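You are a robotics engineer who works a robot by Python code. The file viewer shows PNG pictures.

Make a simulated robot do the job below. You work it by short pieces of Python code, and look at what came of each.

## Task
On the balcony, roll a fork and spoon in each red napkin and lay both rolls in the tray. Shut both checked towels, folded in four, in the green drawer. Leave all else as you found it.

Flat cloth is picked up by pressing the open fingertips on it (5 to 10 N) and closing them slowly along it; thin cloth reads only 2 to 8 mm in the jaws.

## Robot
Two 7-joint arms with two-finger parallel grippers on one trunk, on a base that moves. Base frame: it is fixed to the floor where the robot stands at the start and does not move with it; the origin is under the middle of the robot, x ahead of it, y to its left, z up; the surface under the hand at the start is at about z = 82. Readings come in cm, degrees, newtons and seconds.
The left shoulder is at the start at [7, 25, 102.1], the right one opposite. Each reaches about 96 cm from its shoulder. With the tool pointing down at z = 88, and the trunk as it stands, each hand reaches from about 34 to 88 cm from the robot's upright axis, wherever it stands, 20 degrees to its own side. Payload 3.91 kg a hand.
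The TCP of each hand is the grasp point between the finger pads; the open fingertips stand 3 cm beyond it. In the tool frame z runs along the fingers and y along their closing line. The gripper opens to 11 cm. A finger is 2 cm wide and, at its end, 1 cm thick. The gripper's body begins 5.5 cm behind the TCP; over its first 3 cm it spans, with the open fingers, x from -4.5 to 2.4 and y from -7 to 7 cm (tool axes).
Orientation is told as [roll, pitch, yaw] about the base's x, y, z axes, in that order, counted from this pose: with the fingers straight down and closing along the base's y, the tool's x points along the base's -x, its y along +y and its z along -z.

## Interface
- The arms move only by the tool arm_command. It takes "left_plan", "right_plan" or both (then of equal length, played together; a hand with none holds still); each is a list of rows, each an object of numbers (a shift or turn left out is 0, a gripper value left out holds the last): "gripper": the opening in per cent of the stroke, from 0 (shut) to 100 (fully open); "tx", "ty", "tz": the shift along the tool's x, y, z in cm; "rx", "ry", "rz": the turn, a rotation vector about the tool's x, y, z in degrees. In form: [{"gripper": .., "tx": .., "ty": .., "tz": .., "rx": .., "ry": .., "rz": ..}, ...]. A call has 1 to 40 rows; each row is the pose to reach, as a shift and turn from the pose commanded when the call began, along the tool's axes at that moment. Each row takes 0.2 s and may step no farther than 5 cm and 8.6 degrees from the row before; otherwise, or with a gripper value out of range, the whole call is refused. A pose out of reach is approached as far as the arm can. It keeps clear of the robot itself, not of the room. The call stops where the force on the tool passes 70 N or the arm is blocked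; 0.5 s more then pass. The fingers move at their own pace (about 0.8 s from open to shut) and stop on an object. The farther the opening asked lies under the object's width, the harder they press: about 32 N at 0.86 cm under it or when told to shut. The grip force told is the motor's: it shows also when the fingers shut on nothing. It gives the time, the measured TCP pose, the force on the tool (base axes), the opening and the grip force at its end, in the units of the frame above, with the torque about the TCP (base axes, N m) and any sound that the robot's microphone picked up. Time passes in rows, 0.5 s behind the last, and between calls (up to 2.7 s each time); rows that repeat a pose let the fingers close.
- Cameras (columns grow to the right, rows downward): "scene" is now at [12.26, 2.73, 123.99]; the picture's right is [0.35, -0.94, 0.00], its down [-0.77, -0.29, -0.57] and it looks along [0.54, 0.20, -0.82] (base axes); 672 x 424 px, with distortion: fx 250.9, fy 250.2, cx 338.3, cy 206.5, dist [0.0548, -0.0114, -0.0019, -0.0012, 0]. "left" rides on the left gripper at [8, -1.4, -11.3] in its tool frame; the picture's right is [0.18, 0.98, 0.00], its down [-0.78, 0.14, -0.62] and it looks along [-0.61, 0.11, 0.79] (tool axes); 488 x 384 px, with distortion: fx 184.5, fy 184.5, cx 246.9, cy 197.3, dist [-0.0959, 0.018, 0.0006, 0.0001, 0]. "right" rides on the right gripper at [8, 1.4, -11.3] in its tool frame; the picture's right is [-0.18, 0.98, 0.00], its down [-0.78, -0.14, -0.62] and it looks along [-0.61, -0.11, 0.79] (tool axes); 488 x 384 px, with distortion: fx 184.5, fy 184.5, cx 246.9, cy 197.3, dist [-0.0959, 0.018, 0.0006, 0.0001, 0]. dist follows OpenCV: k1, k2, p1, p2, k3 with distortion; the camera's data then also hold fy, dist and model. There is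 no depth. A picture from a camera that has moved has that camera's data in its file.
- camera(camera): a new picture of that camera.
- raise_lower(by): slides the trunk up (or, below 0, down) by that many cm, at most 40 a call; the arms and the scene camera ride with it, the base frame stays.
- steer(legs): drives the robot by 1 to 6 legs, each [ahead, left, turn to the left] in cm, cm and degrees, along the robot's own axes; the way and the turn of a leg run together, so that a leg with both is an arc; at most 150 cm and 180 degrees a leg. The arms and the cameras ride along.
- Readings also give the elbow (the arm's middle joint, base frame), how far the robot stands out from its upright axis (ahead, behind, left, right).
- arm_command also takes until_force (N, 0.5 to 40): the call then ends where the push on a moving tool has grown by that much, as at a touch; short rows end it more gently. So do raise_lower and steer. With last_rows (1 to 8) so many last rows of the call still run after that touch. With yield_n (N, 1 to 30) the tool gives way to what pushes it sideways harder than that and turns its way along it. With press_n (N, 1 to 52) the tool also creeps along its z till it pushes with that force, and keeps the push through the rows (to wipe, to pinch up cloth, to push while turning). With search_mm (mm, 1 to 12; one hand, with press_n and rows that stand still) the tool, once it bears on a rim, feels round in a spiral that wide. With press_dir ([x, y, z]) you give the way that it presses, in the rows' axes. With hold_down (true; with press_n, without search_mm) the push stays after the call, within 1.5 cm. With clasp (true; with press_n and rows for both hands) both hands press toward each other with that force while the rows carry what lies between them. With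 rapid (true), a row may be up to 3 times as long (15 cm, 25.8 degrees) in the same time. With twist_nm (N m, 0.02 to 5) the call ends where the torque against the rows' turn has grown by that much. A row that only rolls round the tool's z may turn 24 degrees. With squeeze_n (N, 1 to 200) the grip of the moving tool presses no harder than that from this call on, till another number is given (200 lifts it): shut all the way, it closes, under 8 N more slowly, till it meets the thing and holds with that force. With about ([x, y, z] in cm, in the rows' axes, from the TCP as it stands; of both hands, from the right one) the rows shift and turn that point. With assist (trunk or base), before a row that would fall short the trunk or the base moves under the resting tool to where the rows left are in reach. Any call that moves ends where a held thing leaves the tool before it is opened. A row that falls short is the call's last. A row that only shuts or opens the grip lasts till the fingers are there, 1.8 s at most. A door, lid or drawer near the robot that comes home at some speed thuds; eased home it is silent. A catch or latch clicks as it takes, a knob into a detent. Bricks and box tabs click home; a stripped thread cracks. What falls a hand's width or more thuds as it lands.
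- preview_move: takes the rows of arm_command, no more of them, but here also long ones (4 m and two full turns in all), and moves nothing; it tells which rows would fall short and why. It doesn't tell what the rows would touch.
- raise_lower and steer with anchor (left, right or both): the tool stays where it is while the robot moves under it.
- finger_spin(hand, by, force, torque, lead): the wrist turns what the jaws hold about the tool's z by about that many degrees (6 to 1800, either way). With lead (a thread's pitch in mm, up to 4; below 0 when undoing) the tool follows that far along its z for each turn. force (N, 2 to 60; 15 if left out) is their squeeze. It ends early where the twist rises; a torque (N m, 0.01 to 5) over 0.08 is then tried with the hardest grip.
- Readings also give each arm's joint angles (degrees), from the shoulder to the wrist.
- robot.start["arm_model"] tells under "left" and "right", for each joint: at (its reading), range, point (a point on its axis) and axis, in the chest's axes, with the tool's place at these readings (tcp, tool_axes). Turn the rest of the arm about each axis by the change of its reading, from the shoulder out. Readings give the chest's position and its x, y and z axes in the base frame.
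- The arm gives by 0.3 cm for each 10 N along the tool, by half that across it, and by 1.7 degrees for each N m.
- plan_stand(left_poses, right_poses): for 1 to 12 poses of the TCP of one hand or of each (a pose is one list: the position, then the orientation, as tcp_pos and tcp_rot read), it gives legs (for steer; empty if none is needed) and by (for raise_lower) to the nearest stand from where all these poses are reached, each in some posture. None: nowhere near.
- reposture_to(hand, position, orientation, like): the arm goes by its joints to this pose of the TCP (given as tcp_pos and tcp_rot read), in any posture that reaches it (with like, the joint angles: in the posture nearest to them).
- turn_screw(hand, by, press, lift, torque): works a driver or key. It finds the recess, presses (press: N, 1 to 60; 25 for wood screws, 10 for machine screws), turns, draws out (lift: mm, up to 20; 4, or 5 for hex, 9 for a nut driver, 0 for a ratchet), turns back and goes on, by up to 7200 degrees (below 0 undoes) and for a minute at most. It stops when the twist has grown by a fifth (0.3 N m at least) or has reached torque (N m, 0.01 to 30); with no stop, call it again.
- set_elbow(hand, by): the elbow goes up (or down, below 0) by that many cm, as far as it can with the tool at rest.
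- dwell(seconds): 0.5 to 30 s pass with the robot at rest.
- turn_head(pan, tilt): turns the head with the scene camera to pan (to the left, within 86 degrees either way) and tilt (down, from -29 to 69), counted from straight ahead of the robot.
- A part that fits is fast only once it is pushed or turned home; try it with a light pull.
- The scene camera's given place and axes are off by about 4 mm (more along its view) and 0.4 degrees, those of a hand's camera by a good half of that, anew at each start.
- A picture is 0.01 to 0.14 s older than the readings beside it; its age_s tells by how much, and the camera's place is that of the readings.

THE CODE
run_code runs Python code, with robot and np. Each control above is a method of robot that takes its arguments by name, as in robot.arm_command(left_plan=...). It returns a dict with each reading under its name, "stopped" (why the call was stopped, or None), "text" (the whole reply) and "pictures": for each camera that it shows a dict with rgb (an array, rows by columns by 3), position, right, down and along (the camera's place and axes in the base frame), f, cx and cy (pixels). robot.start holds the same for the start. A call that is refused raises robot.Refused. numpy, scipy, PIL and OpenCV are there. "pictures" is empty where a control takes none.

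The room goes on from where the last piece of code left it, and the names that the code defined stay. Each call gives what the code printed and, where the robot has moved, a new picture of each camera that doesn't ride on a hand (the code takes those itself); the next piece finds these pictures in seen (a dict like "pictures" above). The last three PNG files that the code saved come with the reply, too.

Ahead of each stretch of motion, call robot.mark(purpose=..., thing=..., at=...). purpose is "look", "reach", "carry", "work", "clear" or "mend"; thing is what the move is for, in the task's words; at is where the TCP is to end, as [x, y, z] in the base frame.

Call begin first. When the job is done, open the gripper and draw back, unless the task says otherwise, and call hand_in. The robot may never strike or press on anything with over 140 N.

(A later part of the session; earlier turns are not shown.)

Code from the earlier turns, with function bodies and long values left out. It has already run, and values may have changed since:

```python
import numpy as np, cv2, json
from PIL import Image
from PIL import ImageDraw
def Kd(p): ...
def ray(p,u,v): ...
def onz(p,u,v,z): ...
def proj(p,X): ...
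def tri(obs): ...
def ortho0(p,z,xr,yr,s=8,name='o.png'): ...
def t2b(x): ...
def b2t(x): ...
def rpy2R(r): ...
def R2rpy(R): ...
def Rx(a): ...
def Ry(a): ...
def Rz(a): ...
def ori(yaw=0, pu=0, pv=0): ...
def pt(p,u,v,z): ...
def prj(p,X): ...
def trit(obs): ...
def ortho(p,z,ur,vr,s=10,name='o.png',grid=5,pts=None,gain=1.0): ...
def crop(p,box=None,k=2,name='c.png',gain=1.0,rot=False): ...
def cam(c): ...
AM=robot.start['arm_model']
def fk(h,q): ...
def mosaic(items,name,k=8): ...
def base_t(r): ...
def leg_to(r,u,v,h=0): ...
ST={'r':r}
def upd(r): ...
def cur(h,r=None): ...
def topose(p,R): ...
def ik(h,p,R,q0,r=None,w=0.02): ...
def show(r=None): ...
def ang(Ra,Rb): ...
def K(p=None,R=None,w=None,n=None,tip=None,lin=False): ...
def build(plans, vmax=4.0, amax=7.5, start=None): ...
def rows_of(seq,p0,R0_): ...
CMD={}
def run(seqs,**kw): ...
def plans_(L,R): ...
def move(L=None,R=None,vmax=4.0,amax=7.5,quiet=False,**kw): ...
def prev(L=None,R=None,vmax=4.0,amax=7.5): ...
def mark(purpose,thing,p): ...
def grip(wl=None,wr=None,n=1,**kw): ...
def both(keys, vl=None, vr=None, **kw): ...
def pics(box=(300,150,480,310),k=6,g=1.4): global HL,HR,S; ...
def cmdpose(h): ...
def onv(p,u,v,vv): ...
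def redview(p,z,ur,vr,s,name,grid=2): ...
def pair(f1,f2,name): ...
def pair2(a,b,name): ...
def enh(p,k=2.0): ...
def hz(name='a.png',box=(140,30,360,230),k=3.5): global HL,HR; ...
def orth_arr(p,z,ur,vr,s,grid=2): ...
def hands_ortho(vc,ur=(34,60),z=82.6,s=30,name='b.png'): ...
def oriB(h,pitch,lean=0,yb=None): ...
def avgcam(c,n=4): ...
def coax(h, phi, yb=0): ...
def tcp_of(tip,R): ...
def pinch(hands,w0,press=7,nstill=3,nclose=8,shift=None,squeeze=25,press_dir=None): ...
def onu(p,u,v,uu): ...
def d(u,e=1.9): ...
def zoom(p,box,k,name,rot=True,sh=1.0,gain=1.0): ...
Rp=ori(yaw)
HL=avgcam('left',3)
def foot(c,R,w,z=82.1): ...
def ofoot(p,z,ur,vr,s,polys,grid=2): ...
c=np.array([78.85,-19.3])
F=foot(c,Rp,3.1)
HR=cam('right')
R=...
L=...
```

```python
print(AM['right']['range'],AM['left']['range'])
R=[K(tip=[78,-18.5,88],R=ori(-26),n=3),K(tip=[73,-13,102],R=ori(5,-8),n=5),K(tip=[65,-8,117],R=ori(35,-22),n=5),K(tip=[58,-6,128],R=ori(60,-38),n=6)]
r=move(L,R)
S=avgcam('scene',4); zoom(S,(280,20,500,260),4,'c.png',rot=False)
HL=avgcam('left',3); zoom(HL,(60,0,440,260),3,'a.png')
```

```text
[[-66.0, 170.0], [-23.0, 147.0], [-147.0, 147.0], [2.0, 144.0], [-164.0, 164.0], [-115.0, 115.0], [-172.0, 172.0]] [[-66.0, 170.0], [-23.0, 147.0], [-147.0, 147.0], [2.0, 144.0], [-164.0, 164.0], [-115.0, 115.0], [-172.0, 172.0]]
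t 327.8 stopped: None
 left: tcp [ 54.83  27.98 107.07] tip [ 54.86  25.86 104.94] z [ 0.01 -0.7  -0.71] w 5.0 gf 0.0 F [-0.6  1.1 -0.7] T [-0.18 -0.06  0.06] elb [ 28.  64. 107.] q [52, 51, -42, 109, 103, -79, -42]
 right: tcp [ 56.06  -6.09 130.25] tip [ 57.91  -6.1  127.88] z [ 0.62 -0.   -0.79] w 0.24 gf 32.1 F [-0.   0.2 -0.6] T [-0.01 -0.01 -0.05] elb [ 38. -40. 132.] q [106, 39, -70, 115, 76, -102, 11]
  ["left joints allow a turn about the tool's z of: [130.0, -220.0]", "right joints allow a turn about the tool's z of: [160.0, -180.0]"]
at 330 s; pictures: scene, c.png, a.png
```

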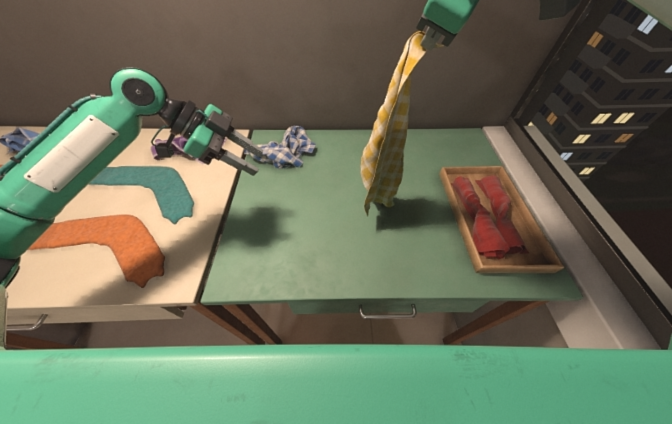

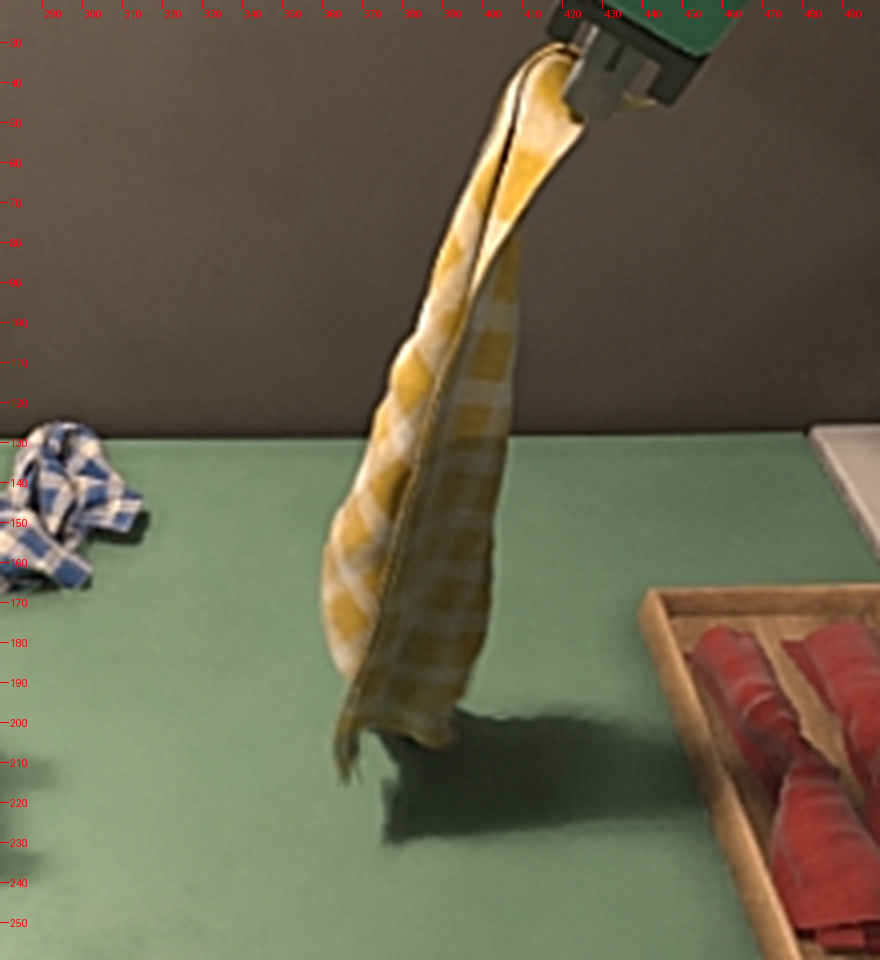

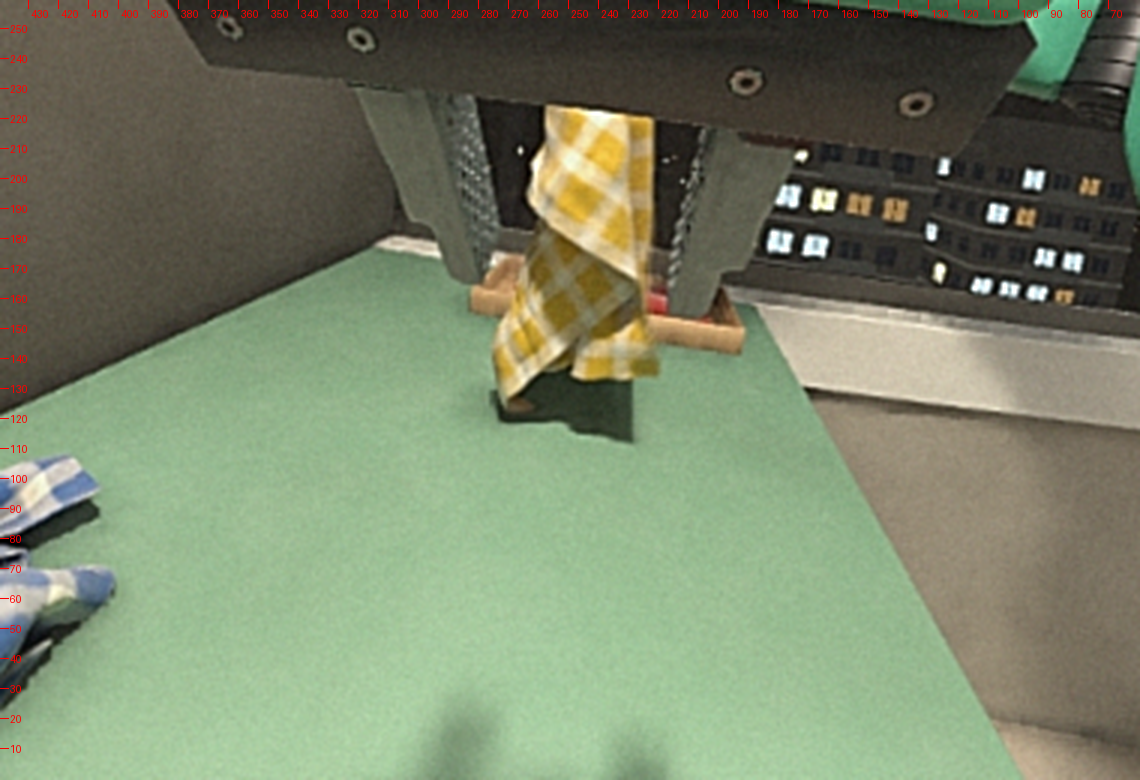

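```python
S=avgcam('scene',8); HL=avgcam('left',8)
a=zoom(S,(345,90,425,230),7,'c.png',rot=False,gain=1.5)
b=zoom(HL,(205,108,295,230),8,'a.png')
HR=avgcam('right',3); zoom(HR,(0,0,488,300),2.5,'b.png')
```

```text
at 330 s; pictures: c.png, a.png, b.png
```

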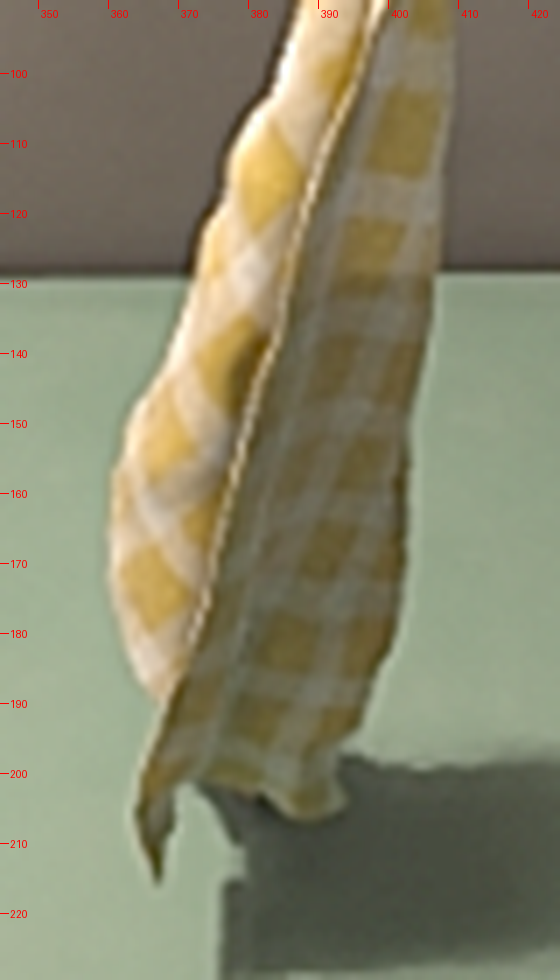

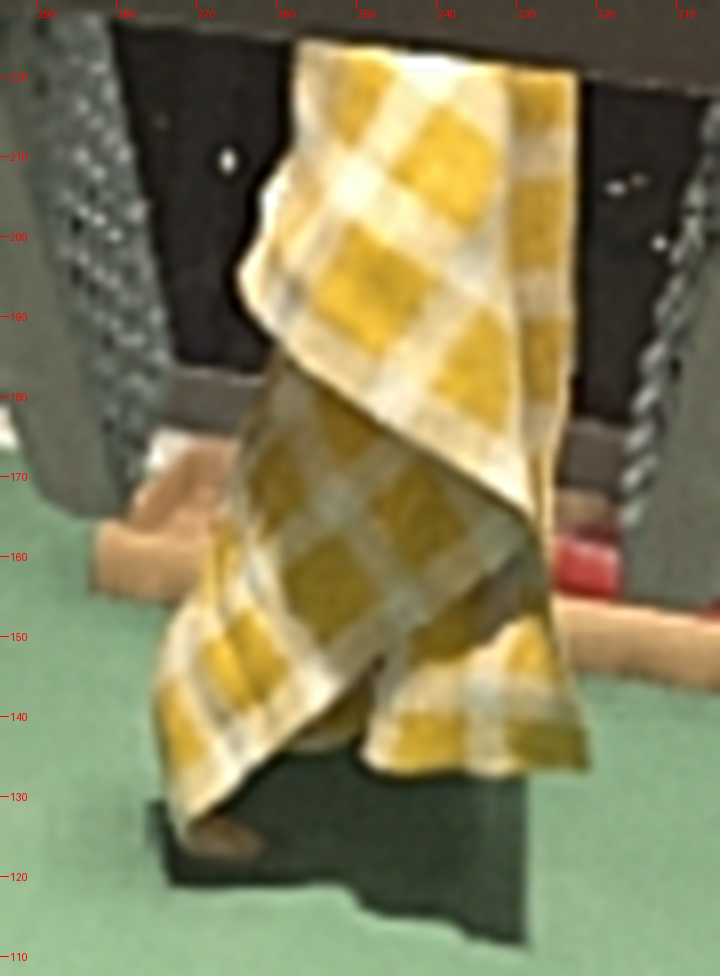

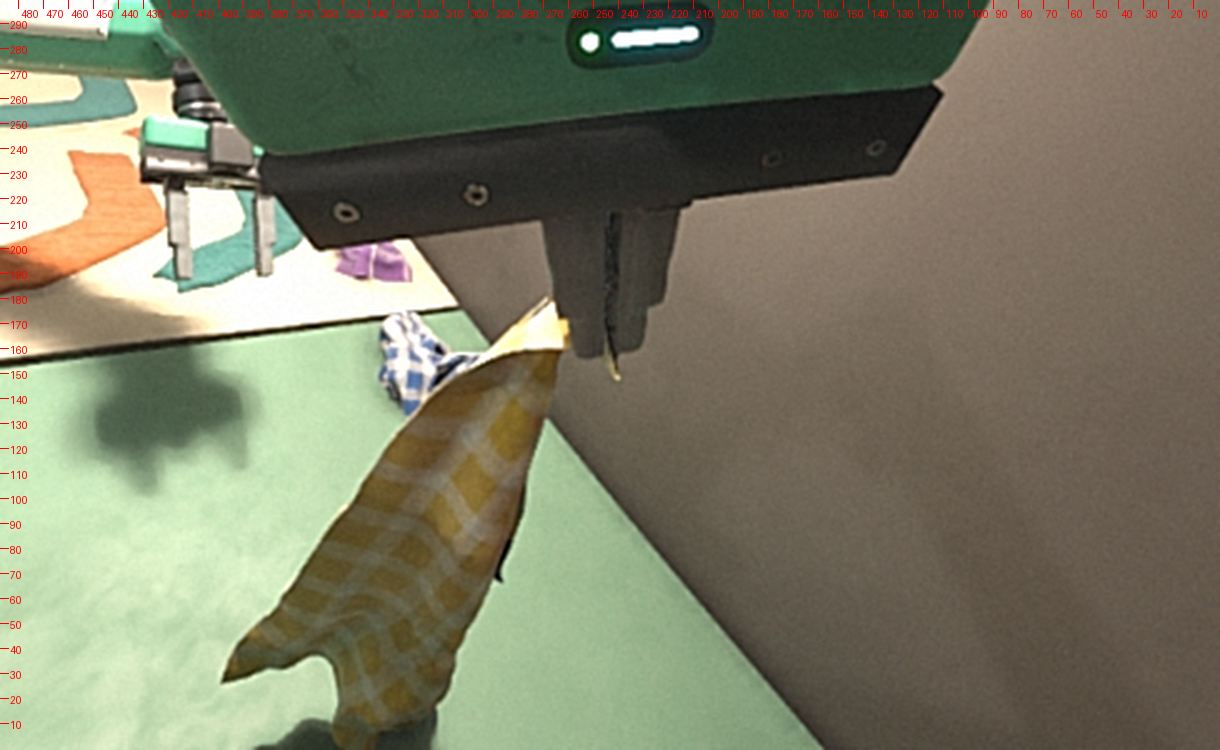

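```python
HR=avgcam('right',6); zoom(HR,(280,0,420,120),8,'b.png',gain=1.6)
print('C',*trit([(HL,221,133.5),(S,367,216),(HR,398.5,27)]))
print('C LS',*trit([(HL,221,133.5),(S,367,216)]),'LR',*trit([(HL,221,133.5),(HR,398.5,27)]))
print('notch',*trit([(HL,247,147),(S,372,201)]),*trit([(HL,249,135),(S,369,207)]))
print('edge up',[onv(HL,x,y,v).tolist() for x,y,v in((223,220,-2),(224,175,-1),(225,155,0))])
print('A',pt(HL,262,124,82),pt(HL,271,125,82))
```

```text
C [50.9   0.54 90.01] [0.64, 0.86, 0.7]
C LS [50.72  1.35 90.56] [0.5, 0.5] LR [ 5.061e+01 -4.000e-02  8.959e+01] [0.38, 0.38]
notch [56.5  -0.66 91.2 ] [0.5, 0.5] [56.59 -0.13 88.3 ] [0.46, 0.46]
edge up [[53.6, -2.0, 109.7], [52.4, -1.0, 99.2], [51.9, 0.0, 94.7]]
A [60.59666461 -5.46110969 82.        ] [63.10168535 -5.08036747 82.        ]
at 330 s; pictures: b.png
```

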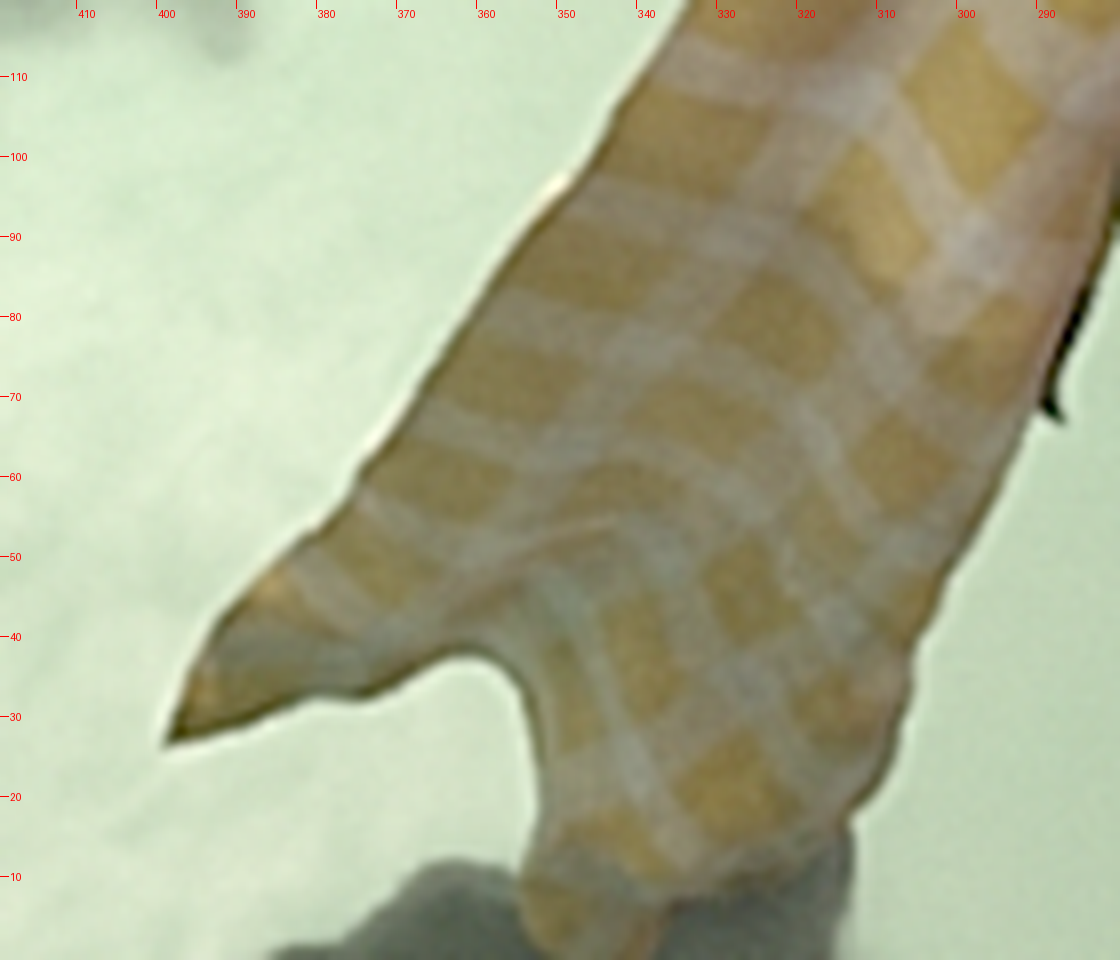

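```python
print('fold',*trit([(HL,229,165),(S,368,190)]))
Rg=Rz(-12)@ori(0,-60); tg=np.array([53.5,-0.1,90.7]); pre=tg-6.5*Rg[:,2]
L=[K(tip=[49,16,100.5],R=Rz(-52)@ori(0,-52),w=4.5,n=6),K(tip=[45.8,5,96],R=Rz(-22)@ori(0,-58),n=5),K(tip=pre,R=Rg,n=3)]
prev(L)
q=np.array(ST['r']['left_joint angles'])
for k in L+[K(tip=tg,R=Rg)]:
    q,e,el=ik('left',tcp_of(k['tip'],k['R']),k['R'],q); print(q,e,el)
print(ang(cur('left')[1],L[0]['R']))
```

```text
fold [53.52  1.48 97.71] [0.45, 0.45]
14 rows: every row is in reach
[ 26.9  37.  -33.5 136.   48.  -73.5  10.4] 0.0 [23.3 56.9 93.9]
[ 15.6  10.  -55.6 134.  -15.2 -86.9  34.6] 0.0 [18.7 39.  84.3]
[ 15.5   2.2 -59.9 123.1 -29.3 -86.9  42.5] 0.0 [18.6 33.5 83.9]
[ 18.4   2.  -56.8 113.3 -25.9 -79.   44.8] 0.0 [20.6 33.5 84.6]
38.23484008989355
at 330 s; pictures: scene
```

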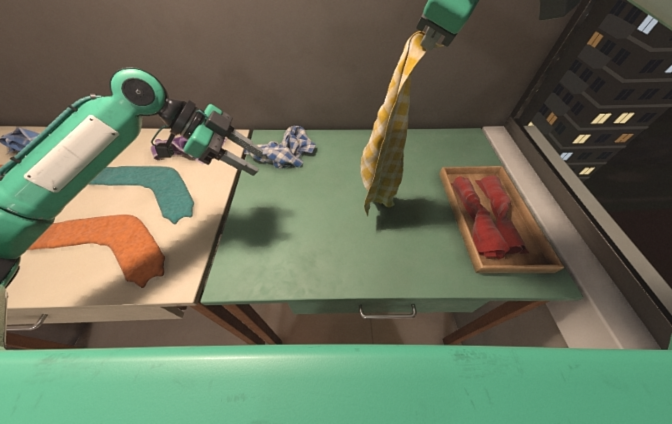

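```python
Rg=Rz(-24)@ori(0,-54); tg=np.array([53.4,-0.2,90.6]); pre=tg-6.5*Rg[:,2]; print(pre)
mark('reach','yellow checked towel',tg-3*Rg[:,2])
L=[K(tip=[50.5,15,100],R=Rz(-58)@ori(0,-49),w=4.5,n=5)]
r=move(L,quiet=True); print(b2t(r['left_elbow']))
L=[K(tip=[47.8,6,96.3],R=Rz(-34)@ori(0,-53),n=4),K(tip=pre,R=Rg,n=2)]
r=move(L)
HL=avgcam('left',3); zoom(HL,(160,90,340,240),6,'a.png')
S=avgcam('scene',3); zoom(S,(290,130,430,270),6,'c.png',rot=False,gain=1.3)
```

```text
[48.5960203   1.93886957 94.42060414]
[ 27.83142033  61.27433592 101.91      ]
t 334.0 stopped: None
 left: tcp [46.42  2.96 96.16] tip [48.63  1.97 94.39] z [ 0.74 -0.33 -0.59] w 4.41 gf 0.0 F [ 0.4  1.4 -1.8] T [-0.19 -0.17 -0.11] elb [29. 41. 89.] q [32, 14, -66, 127, -4, -89, 49]
 right: tcp [ 56.05  -6.22 130.22] tip [ 57.89  -6.23 127.85] z [ 0.62 -0.   -0.79] w 0.24 gf 31.9 F [ 0.   0.1 -0.6] T [ 0.01 -0.   -0.04] elb [ 38. -40. 131.] q [106, 39, -70, 115, 76, -102, 11]
  ["left joints allow a turn about the tool's z of: [290.0, -90.0]"]
at 334 s; pictures: scene, a.png, c.png
```

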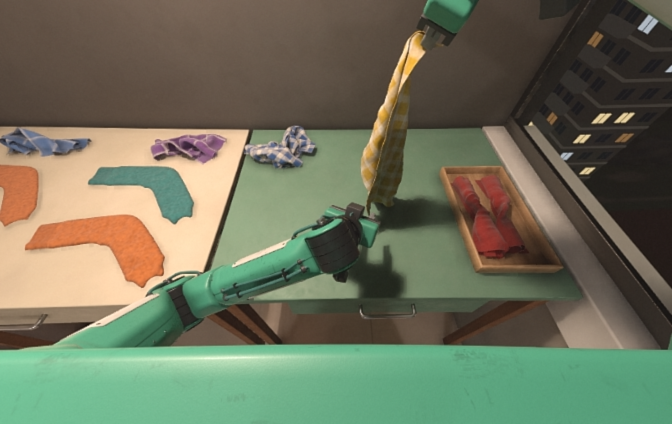

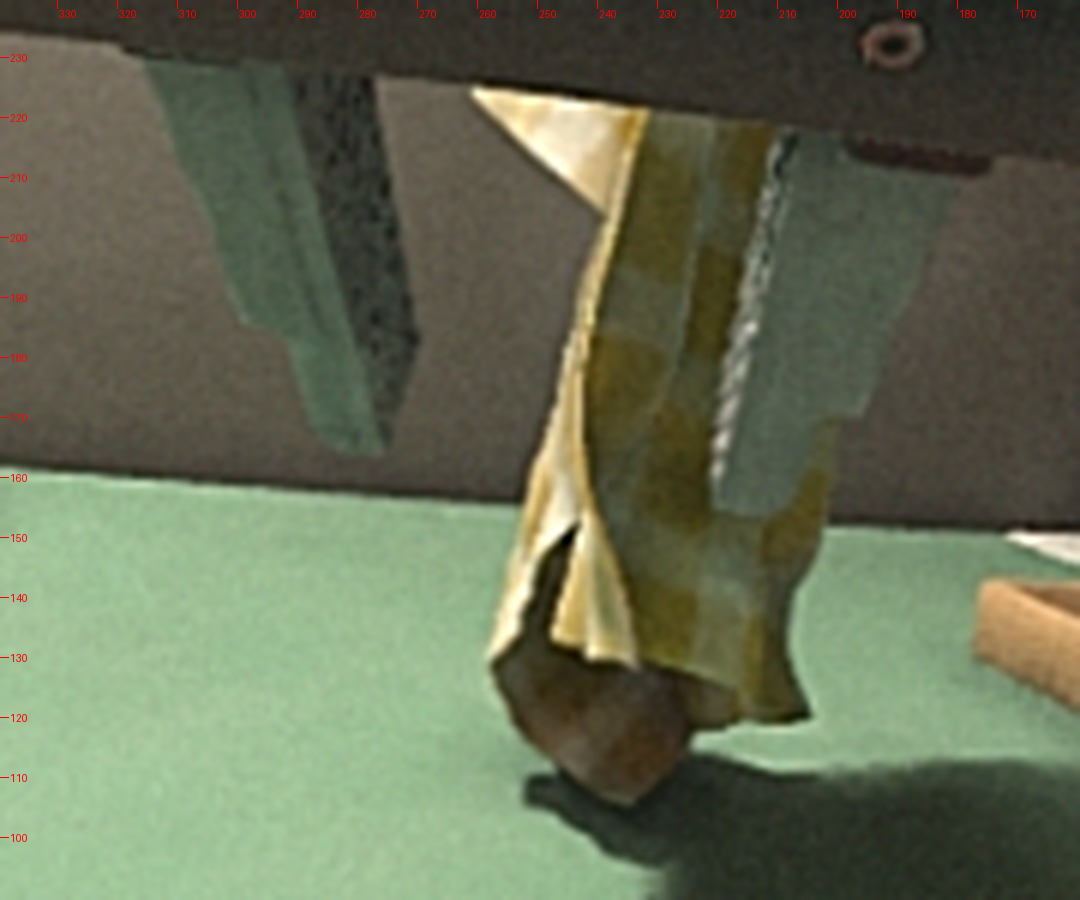

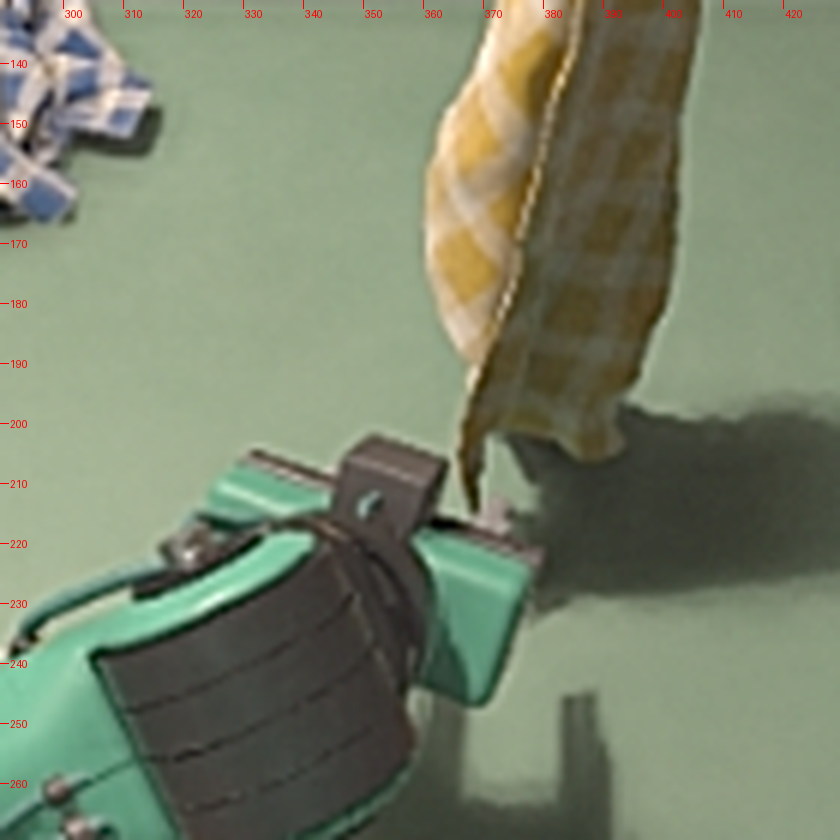

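```python
print(prj(HL,[50.7,0.3,90]), onu(HL,234,128.5,50.7), onu(HL,243,165,52),onu(HL,247,133,56.5))
r=upd(robot.set_elbow(hand='left',by=14)); show()
HL=avgcam('left',3); zoom(HL,(160,90,340,240),6,'a.png')
```

```text
[[243.25453781 129.0895989 ]] [50.7 -0.7 90. ] [52.   0.3 93.5] [56.5 -1.4 88.4]
t 335.7 stopped: None
 left: tcp [46.45  3.02 96.2 ] tip [48.66  2.04 94.43] z [ 0.74 -0.33 -0.59] w 4.41 gf 0.0 F [ 0.   1.3 -2. ] T [-0.2  -0.22 -0.11] elb [ 40.  45. 104.] q [61, 20, -91, 127, 8, -88, 79]
 right: tcp [ 56.01  -6.2  130.17] tip [ 57.86  -6.21 127.8 ] z [ 0.62 -0.   -0.79] w 0.24 gf 31.8 F [ 0.1  0.3 -0.6] T [-0.01 -0.01 -0.06] elb [ 38. -40. 131.] q [105, 39, -70, 115, 76, -102, 11]
at 336 s; pictures: scene, a.png
```

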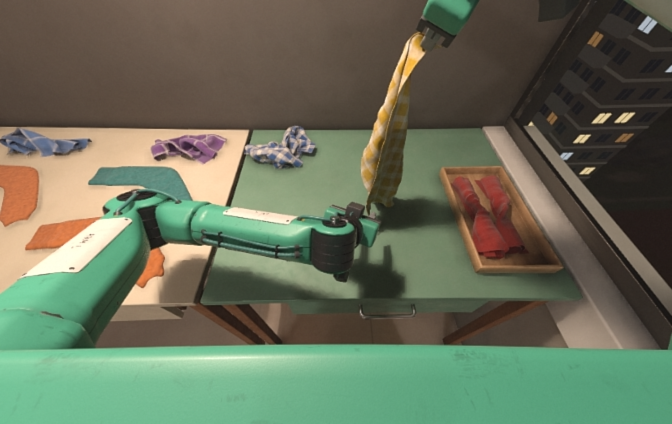

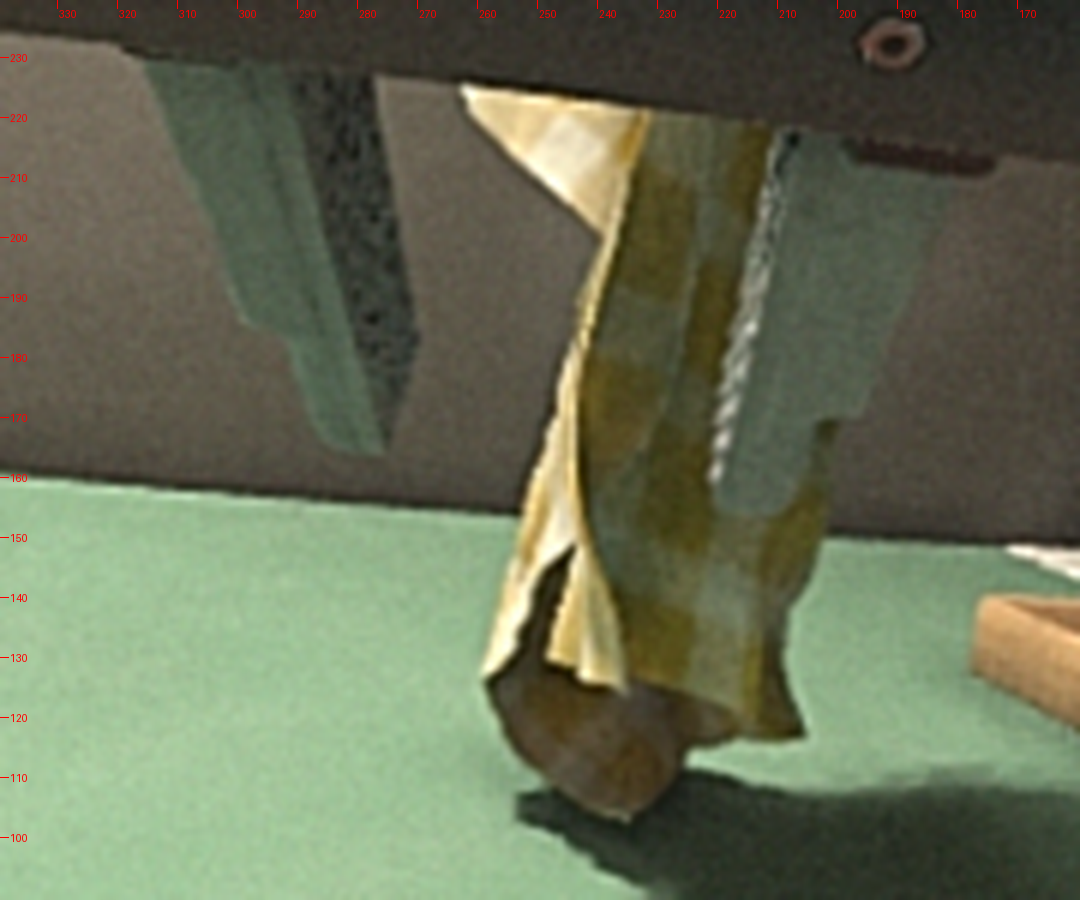

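```python
print(onu(HL,235,124.5,50.7), onu(HL,243.5,160,52))
tg=np.array([53.3,-0.8,90.3])
r=move([K(tip=tg-3.6*Rg[:,2]+[-0.1,-0.2,0],R=Rg,n=2),K(tip=tg,R=Rg,n=2),K(w=0,n=3),K(n=2)],squeeze_n=25)
HL=avgcam('left',3); zoom(HL,(160,90,340,240),6,'a.png')
HR=avgcam('right',3); zoom(HR,(280,0,488,150),5,'b.png',gain=1.6)
```

```text
[50.7 -0.6 89.5] [52.   0.4 92.9]
t 339.0 stopped: None
 left: tcp [51.1   0.13 92.09] tip [53.32 -0.86 90.34] z [ 0.74 -0.33 -0.58] w 0.21 gf 32.2 F [ 0.3  1.4 -1.9] T [-0.2  -0.19 -0.13] elb [ 41.  43. 103.] q [60, 17, -92, 115, 6, -79, 79]
 right: tcp [ 56.03  -6.22 130.17] tip [ 57.87  -6.22 127.8 ] z [ 0.62 -0.   -0.79] w 0.24 gf 32.0 F [ 0.3  0.2 -0.4] T [-0.02  0.05 -0.05] elb [ 38. -40. 131.] q [105, 39, -70, 115, 76, -102, 11]
  ["left joints allow a turn about the tool's z of: [320.0, -160.0]"]
at 339 s; pictures: scene, a.png, b.png
```

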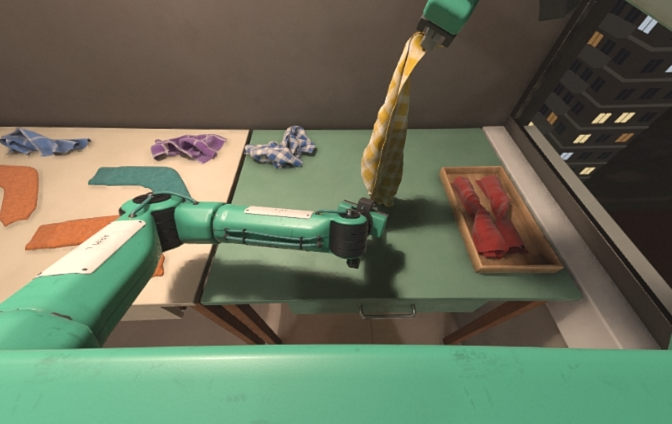

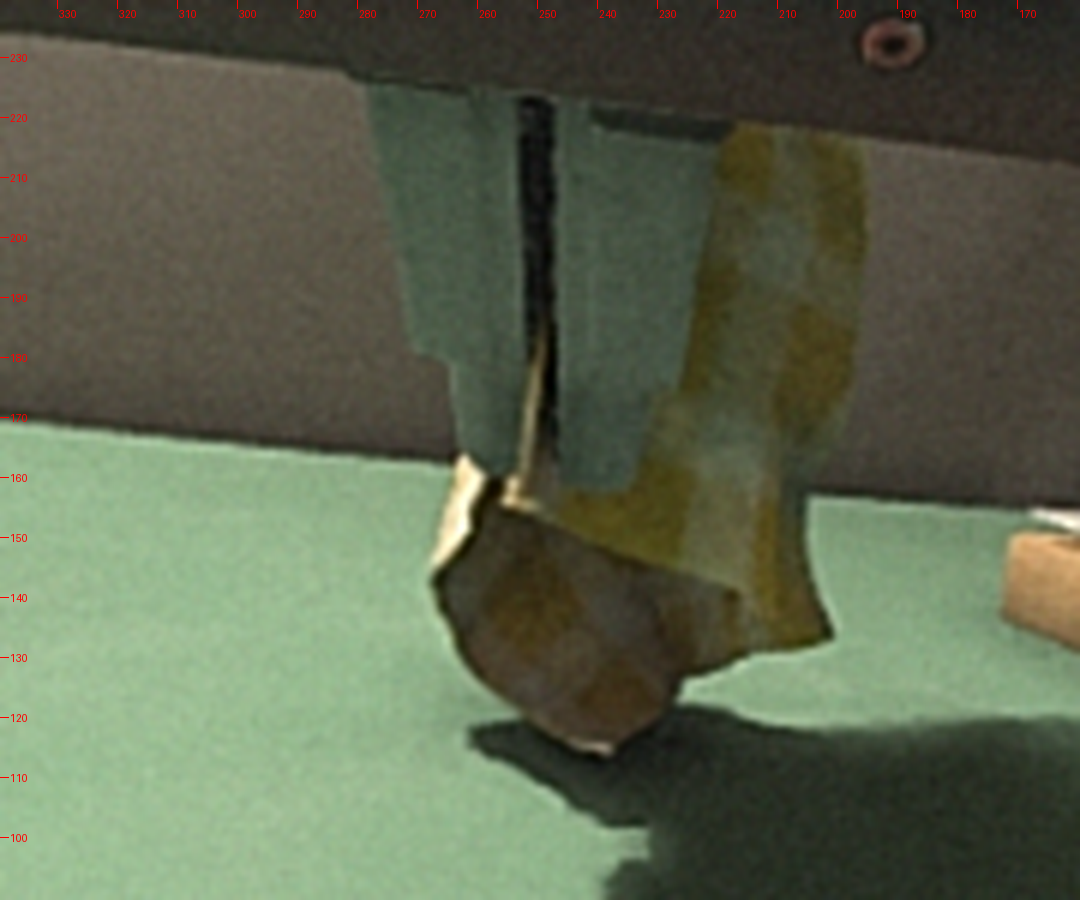

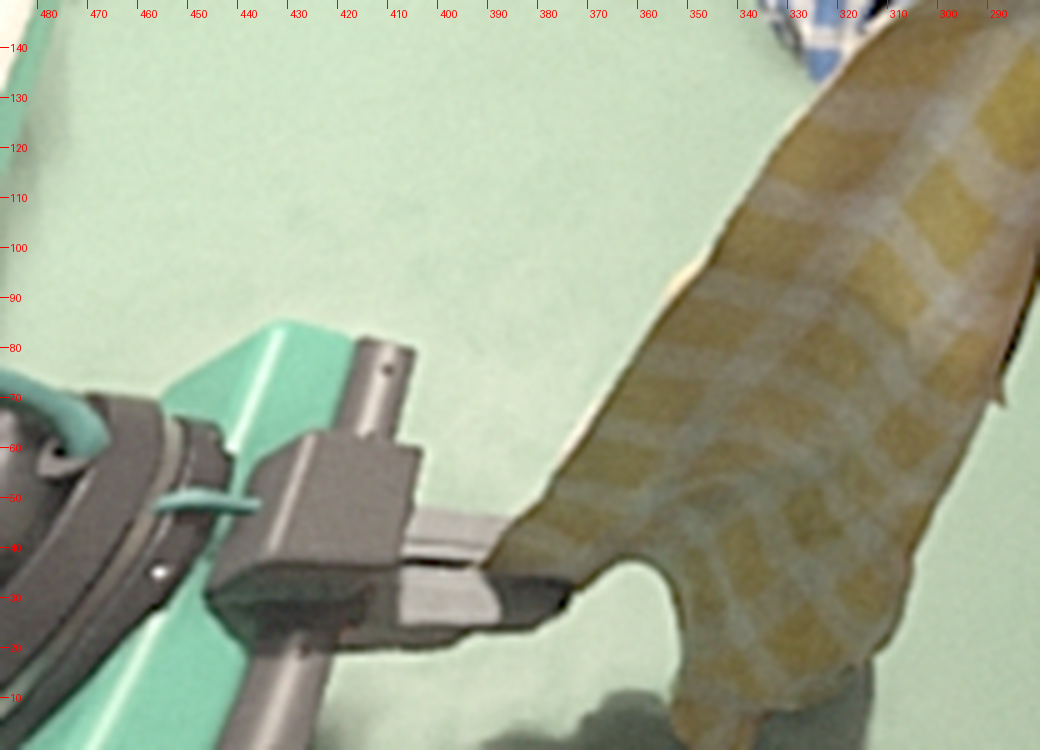

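```python
mark('work','yellow checked towel',[58,9,118])
L=[K(tip=[53.5,7,95],R=Rz(-40)@ori(0,-48),n=3),K(tip=[56,18,105],R=ori(-68,-32,16),n=5),K(tip=[60,27,116],R=ori(-90,-28,0),n=5)]
R=[K(tip=[58,-7,126.5],R=ori(65,-36),n=3),K(tip=[59,-9,122],R=ori(78,-32),n=5),K(tip=[60,-10,116],R=ori(90,-28),n=5)]
prev(L,R); r=move(L,R)
S=avgcam('scene',4); zoom(S,(200,40,480,260),4.5,'c.png',rot=False,gain=1.2)
hz('a.png',box=(60,0,440,300),k=2)
```

```text
14 rows: every row is in reach
t 342.7 stopped: None
 left: tcp [ 58.69  27.   118.58] tip [ 60.09  27.   115.93] z [ 0.47  0.   -0.88] w 0.21 gf 32.1 F [ 0.5  0.3 -1. ] T [-0.07 -0.    0.02] elb [ 34.  61. 133.] q [112, 45, -96, 114, 82, -83, -20]
 right: tcp [ 58.63  -9.87 118.66] tip [ 60.04  -9.86 116.01] z [ 0.47  0.   -0.88] w 0.24 gf 31.0 F [-0.1  0.2 -0.3] T [ 0.01 -0.04 -0.03] elb [ 36. -43. 126.] q [96, 45, -76, 115, 75, -94, -23]
  ["left joints allow a turn about the tool's z of: [150.0, -190.0]", "right joints allow a turn about the tool's z of: [200.0, -150.0]"]
at 345 s; pictures: scene, c.png, a.png
```

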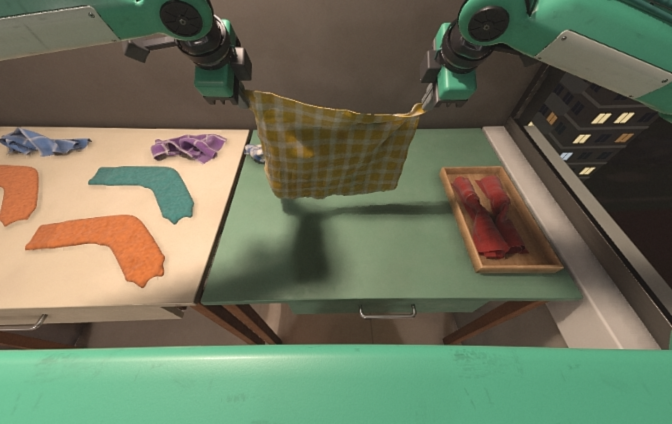

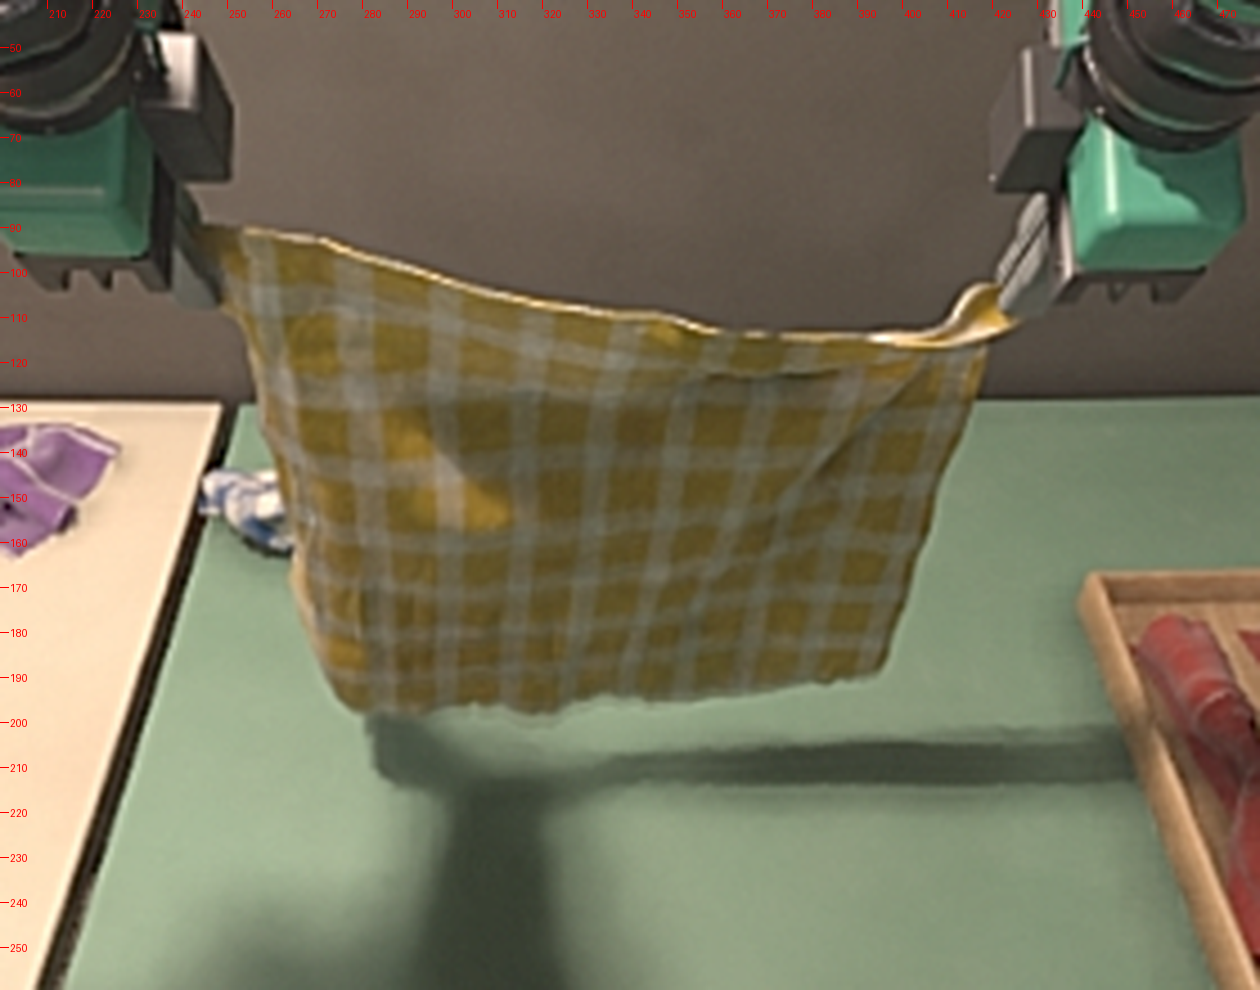

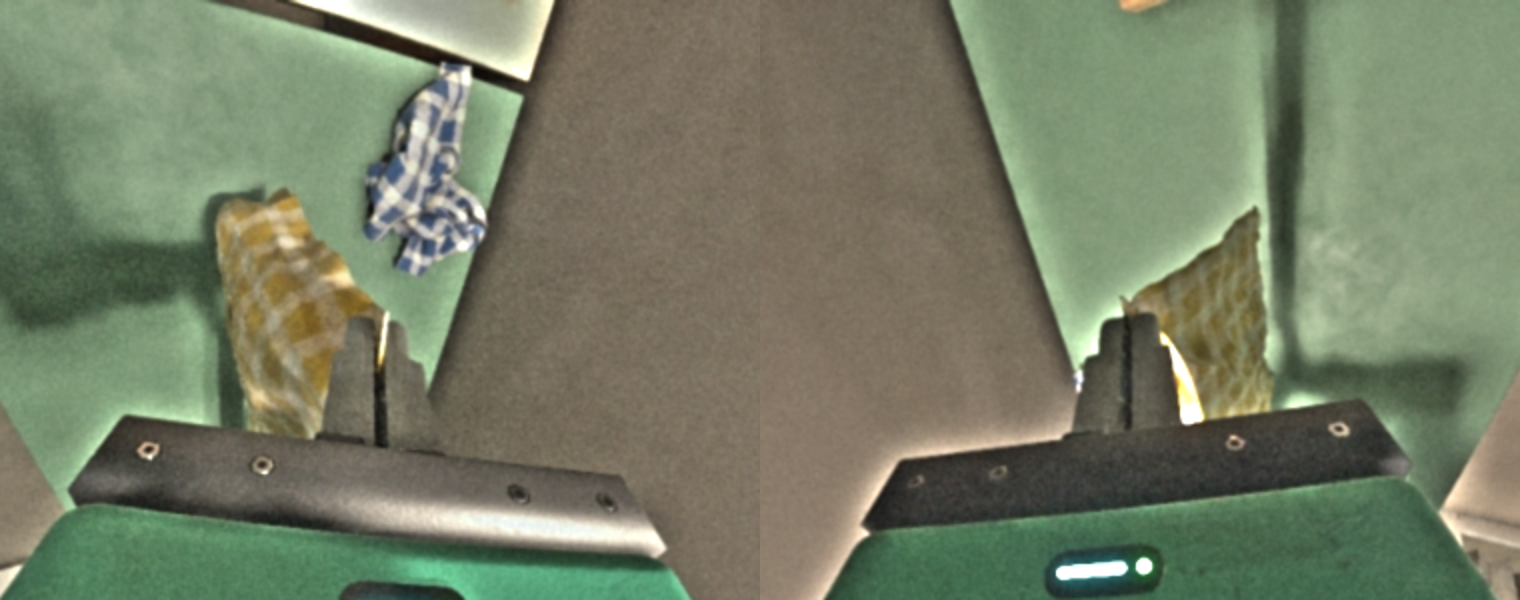

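```python
S=avgcam('scene',6); HL=avgcam('left',6); HR=avgcam('right',6)
print('BR',*trit([(S,394,189),(HR,308,104)]))
zoom(HL,(150,80,280,220),7,'a.png',gain=1.4); zoom(S,(240,100,340,215),8,'c.png',rot=False,gain=1.5)
for x,y in((278,198),(320,198),(360,193),(394,189),(242,90),(300,102),(360,113),(405,115),(418,118)): print((x,y),onu(S,x,y,60.8))
```

```text
BR [61.44 -8.23 89.13] [0.74, 0.74]
(278, 198) [60.8 26.6 86.7]
(320, 198) [60.8 14.1 86.6]
(360, 193) [60.8  2.3 88.9]
(394, 189) [60.8 -7.3 90.6]
(242, 90) [ 60.8  27.1 119.2]
(300, 102) [ 60.8  16.3 116.9]
(360, 113) [ 60.8   4.1 114.5]
(405, 115) [ 60.8  -5.4 114. ]
(418, 118) [ 60.8  -8.4 113.2]
at 345 s; pictures: a.png, c.png
```

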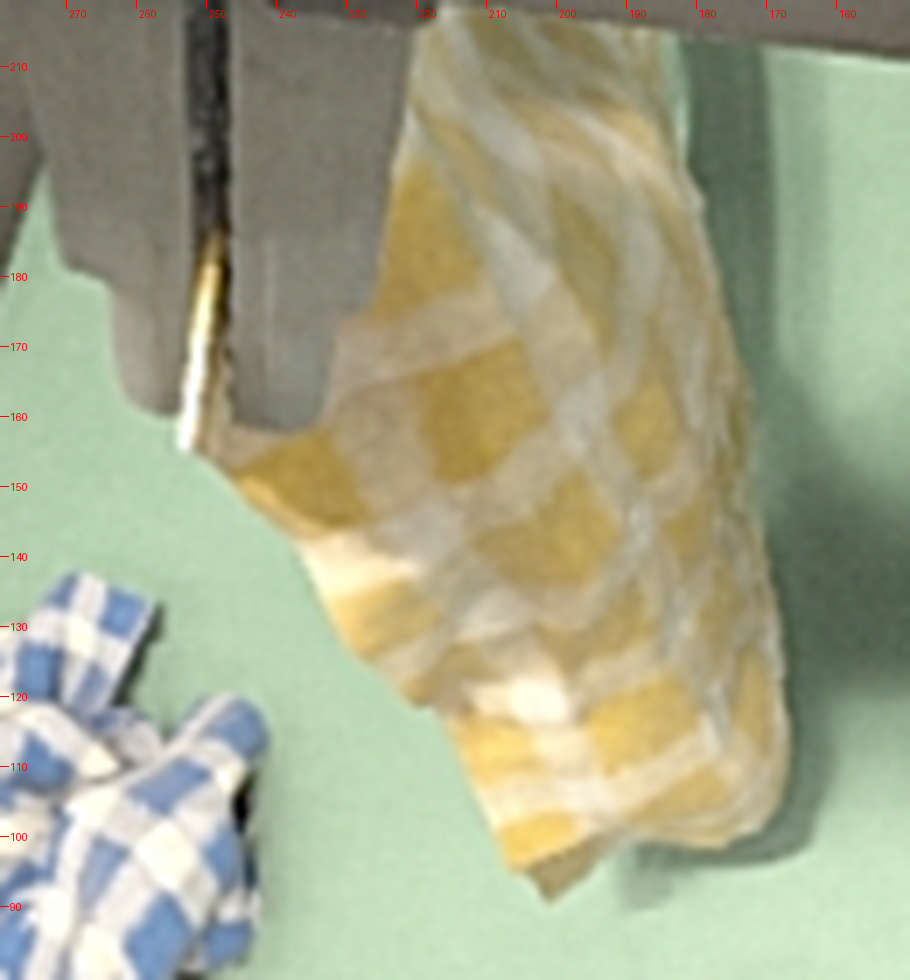

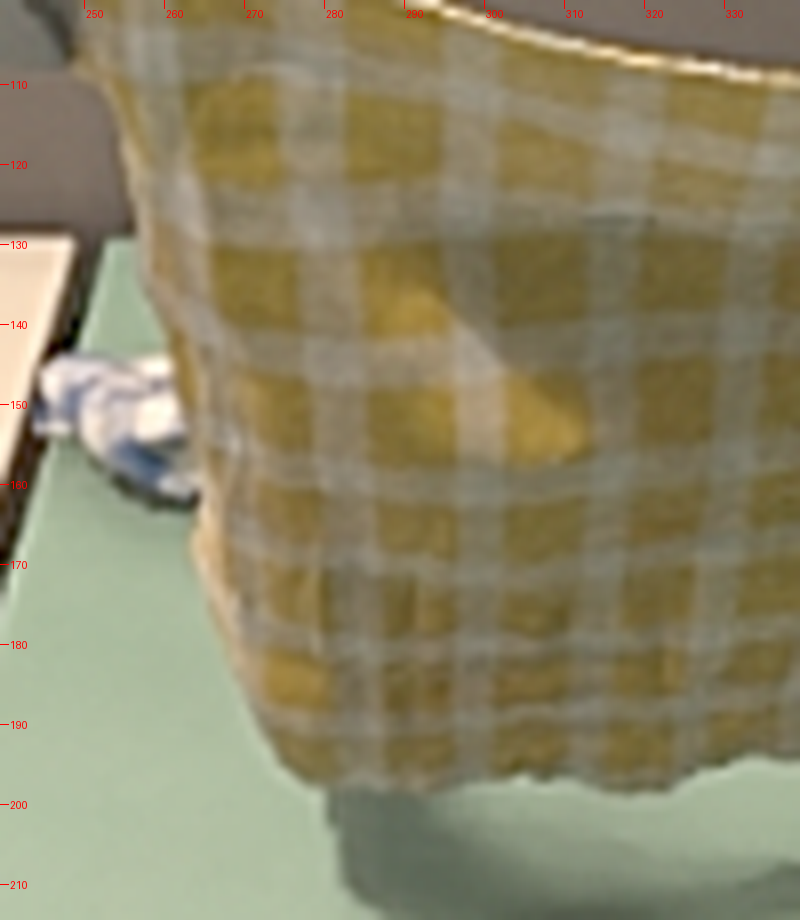

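```python
def chk(keys,vl,vr):
    for h,v,y in(('left',vl,-90),('right',vr,90)):
        q=np.array(ST['r'][h+'_joint angles'])
        for u,z,p in keys:
            R=ori(y,p); q,e,el=ik(h,tcp_of([u,v,z],R),R,q); print(h,(u,z,p),q.round(0),e,el.round(0))
chk([(50,115,-25),(40,114,-20),(48,108,-12),(60,100,-5),(68,92,0),(55,95,-20),(45,88,-40),(41,84,-48),(37,86,-45)],19.5,-20.5)
```

```text
left (50, 115, -25) [114.  38. -94. 126.  87. -87.  -2.] 0.0 [ 37.  56. 136.]
left (40, 114, -20) [117.  37. -91. 138.  96. -88.  10.] 0.0 [ 36.  56. 137.]
left (48, 108, -12) [108.  37. -98. 124.  92. -84.  -4.] 0.0 [ 38.  56. 132.]
left (60, 100, -5) [  98.   31. -101.   99.   91.  -80.  -22.] 0.0 [ 42.  52. 127.]
left (68, 92, 0) [  90.   23. -102.   76.   93.  -78.  -37.] 0.0 [ 45.  47. 122.]
left (55, 95, -20) [  91.   36. -102.  118.   65.  -78.   -4.] 0.0 [ 41.  55. 122.]
left (45, 88, -40) [  76.   34. -112.  136.   22.  -92.   21.] 0.0 [ 40.  54. 113.]
left (41, 84, -48) [  68.   30. -122.  136.    3. -100.   28.] 0.0 [ 40.  52. 108.]
left (37, 86, -45) [  67.   29. -120.  142.    6. -107.   28.] 0.0 [ 40.  51. 107.]
right (50, 115, -25) [ 96.  66. -73. 130.  84. -94. -28.] 0.0 [ 24. -52. 125.]
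right (40, 114, -20) [ 99.  73. -71. 142.  94. -98. -21.] 0.0 [ 20. -54. 125.]
right (48, 108, -12) [ 91.  66. -78. 128.  88. -94. -28.] 0.0 [ 25. -52. 123.]
right (60, 100, -5) [ 85.  53. -83. 102.  84. -90. -41.] 0.0 [ 32. -47. 120.]
right (68, 92, 0) [ 80.  42. -86.  79.  83. -86. -52.] 0.0 [ 38. -41. 117.]
right (55, 95, -20) [ 76.  62. -84. 121.  64. -78. -30.] 0.0 [ 26. -51. 117.]
right (45, 88, -40) [ 56.  73. -92. 140.  15. -68.  -5.] 0.0 [ 18. -54. 114.]
right (41, 84, -48) [ 45.  73. -98. 141. -12. -69.   7.] 0.0 [ 16. -54. 112.]
right (37, 86, -45) [  55.   75. -112.  144.  -12.  -69.   10.] 2.09 [ 16. -54. 114.]
at 345 s; pictures: none, as the robot has not moved
```

```python
mark('work','yellow checked towel',[47,0,116])
L=[K(tip=[53,23,115],R=ori(-90,-25,-6),n=5),K(tip=[47,19.5,113],R=ori(-90,-22,-14),n=6)]
R=[K(tip=[53,-15,115],R=ori(90,-25),n=5),K(tip=[47,-19.3,113],R=ori(90,-22),n=6)]
r=move(L,R)
S=avgcam('scene',4); zoom(S,(220,60,520,290),4.2,'c.png',rot=False,gain=1.3)
hz('a.png',box=(60,0,440,300),k=2)
```

```text
t 348.0 stopped: None
 left: tcp [ 45.93  18.75 115.67] tip [ 47.03  19.47 112.97] z [ 0.37  0.24 -0.9 ] w 0.21 gf 32.3 F [ 0.8 -0.  -0.9] T [-0.05  0.03  0.03] elb [ 40.  51. 138.] q [116, 28, -97, 126, 91, -98, 7]
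 right: tcp [ 45.94 -19.32 115.69] tip [ 47.06 -19.31 112.91] z [ 0.37  0.   -0.93] w 0.24 gf 32.6 F [-0.   1.  -0.2] T [-0.02 -0.04 -0.03] elb [ 24. -52. 124.] q [95, 67, -73, 134, 86, -95, -24]
  ["left joints allow a turn about the tool's z of: [170.0, -160.0]", "right joints allow a turn about the tool's z of: [190.0, -140.0]"]
at 349 s; pictures: scene, c.png, a.png
```

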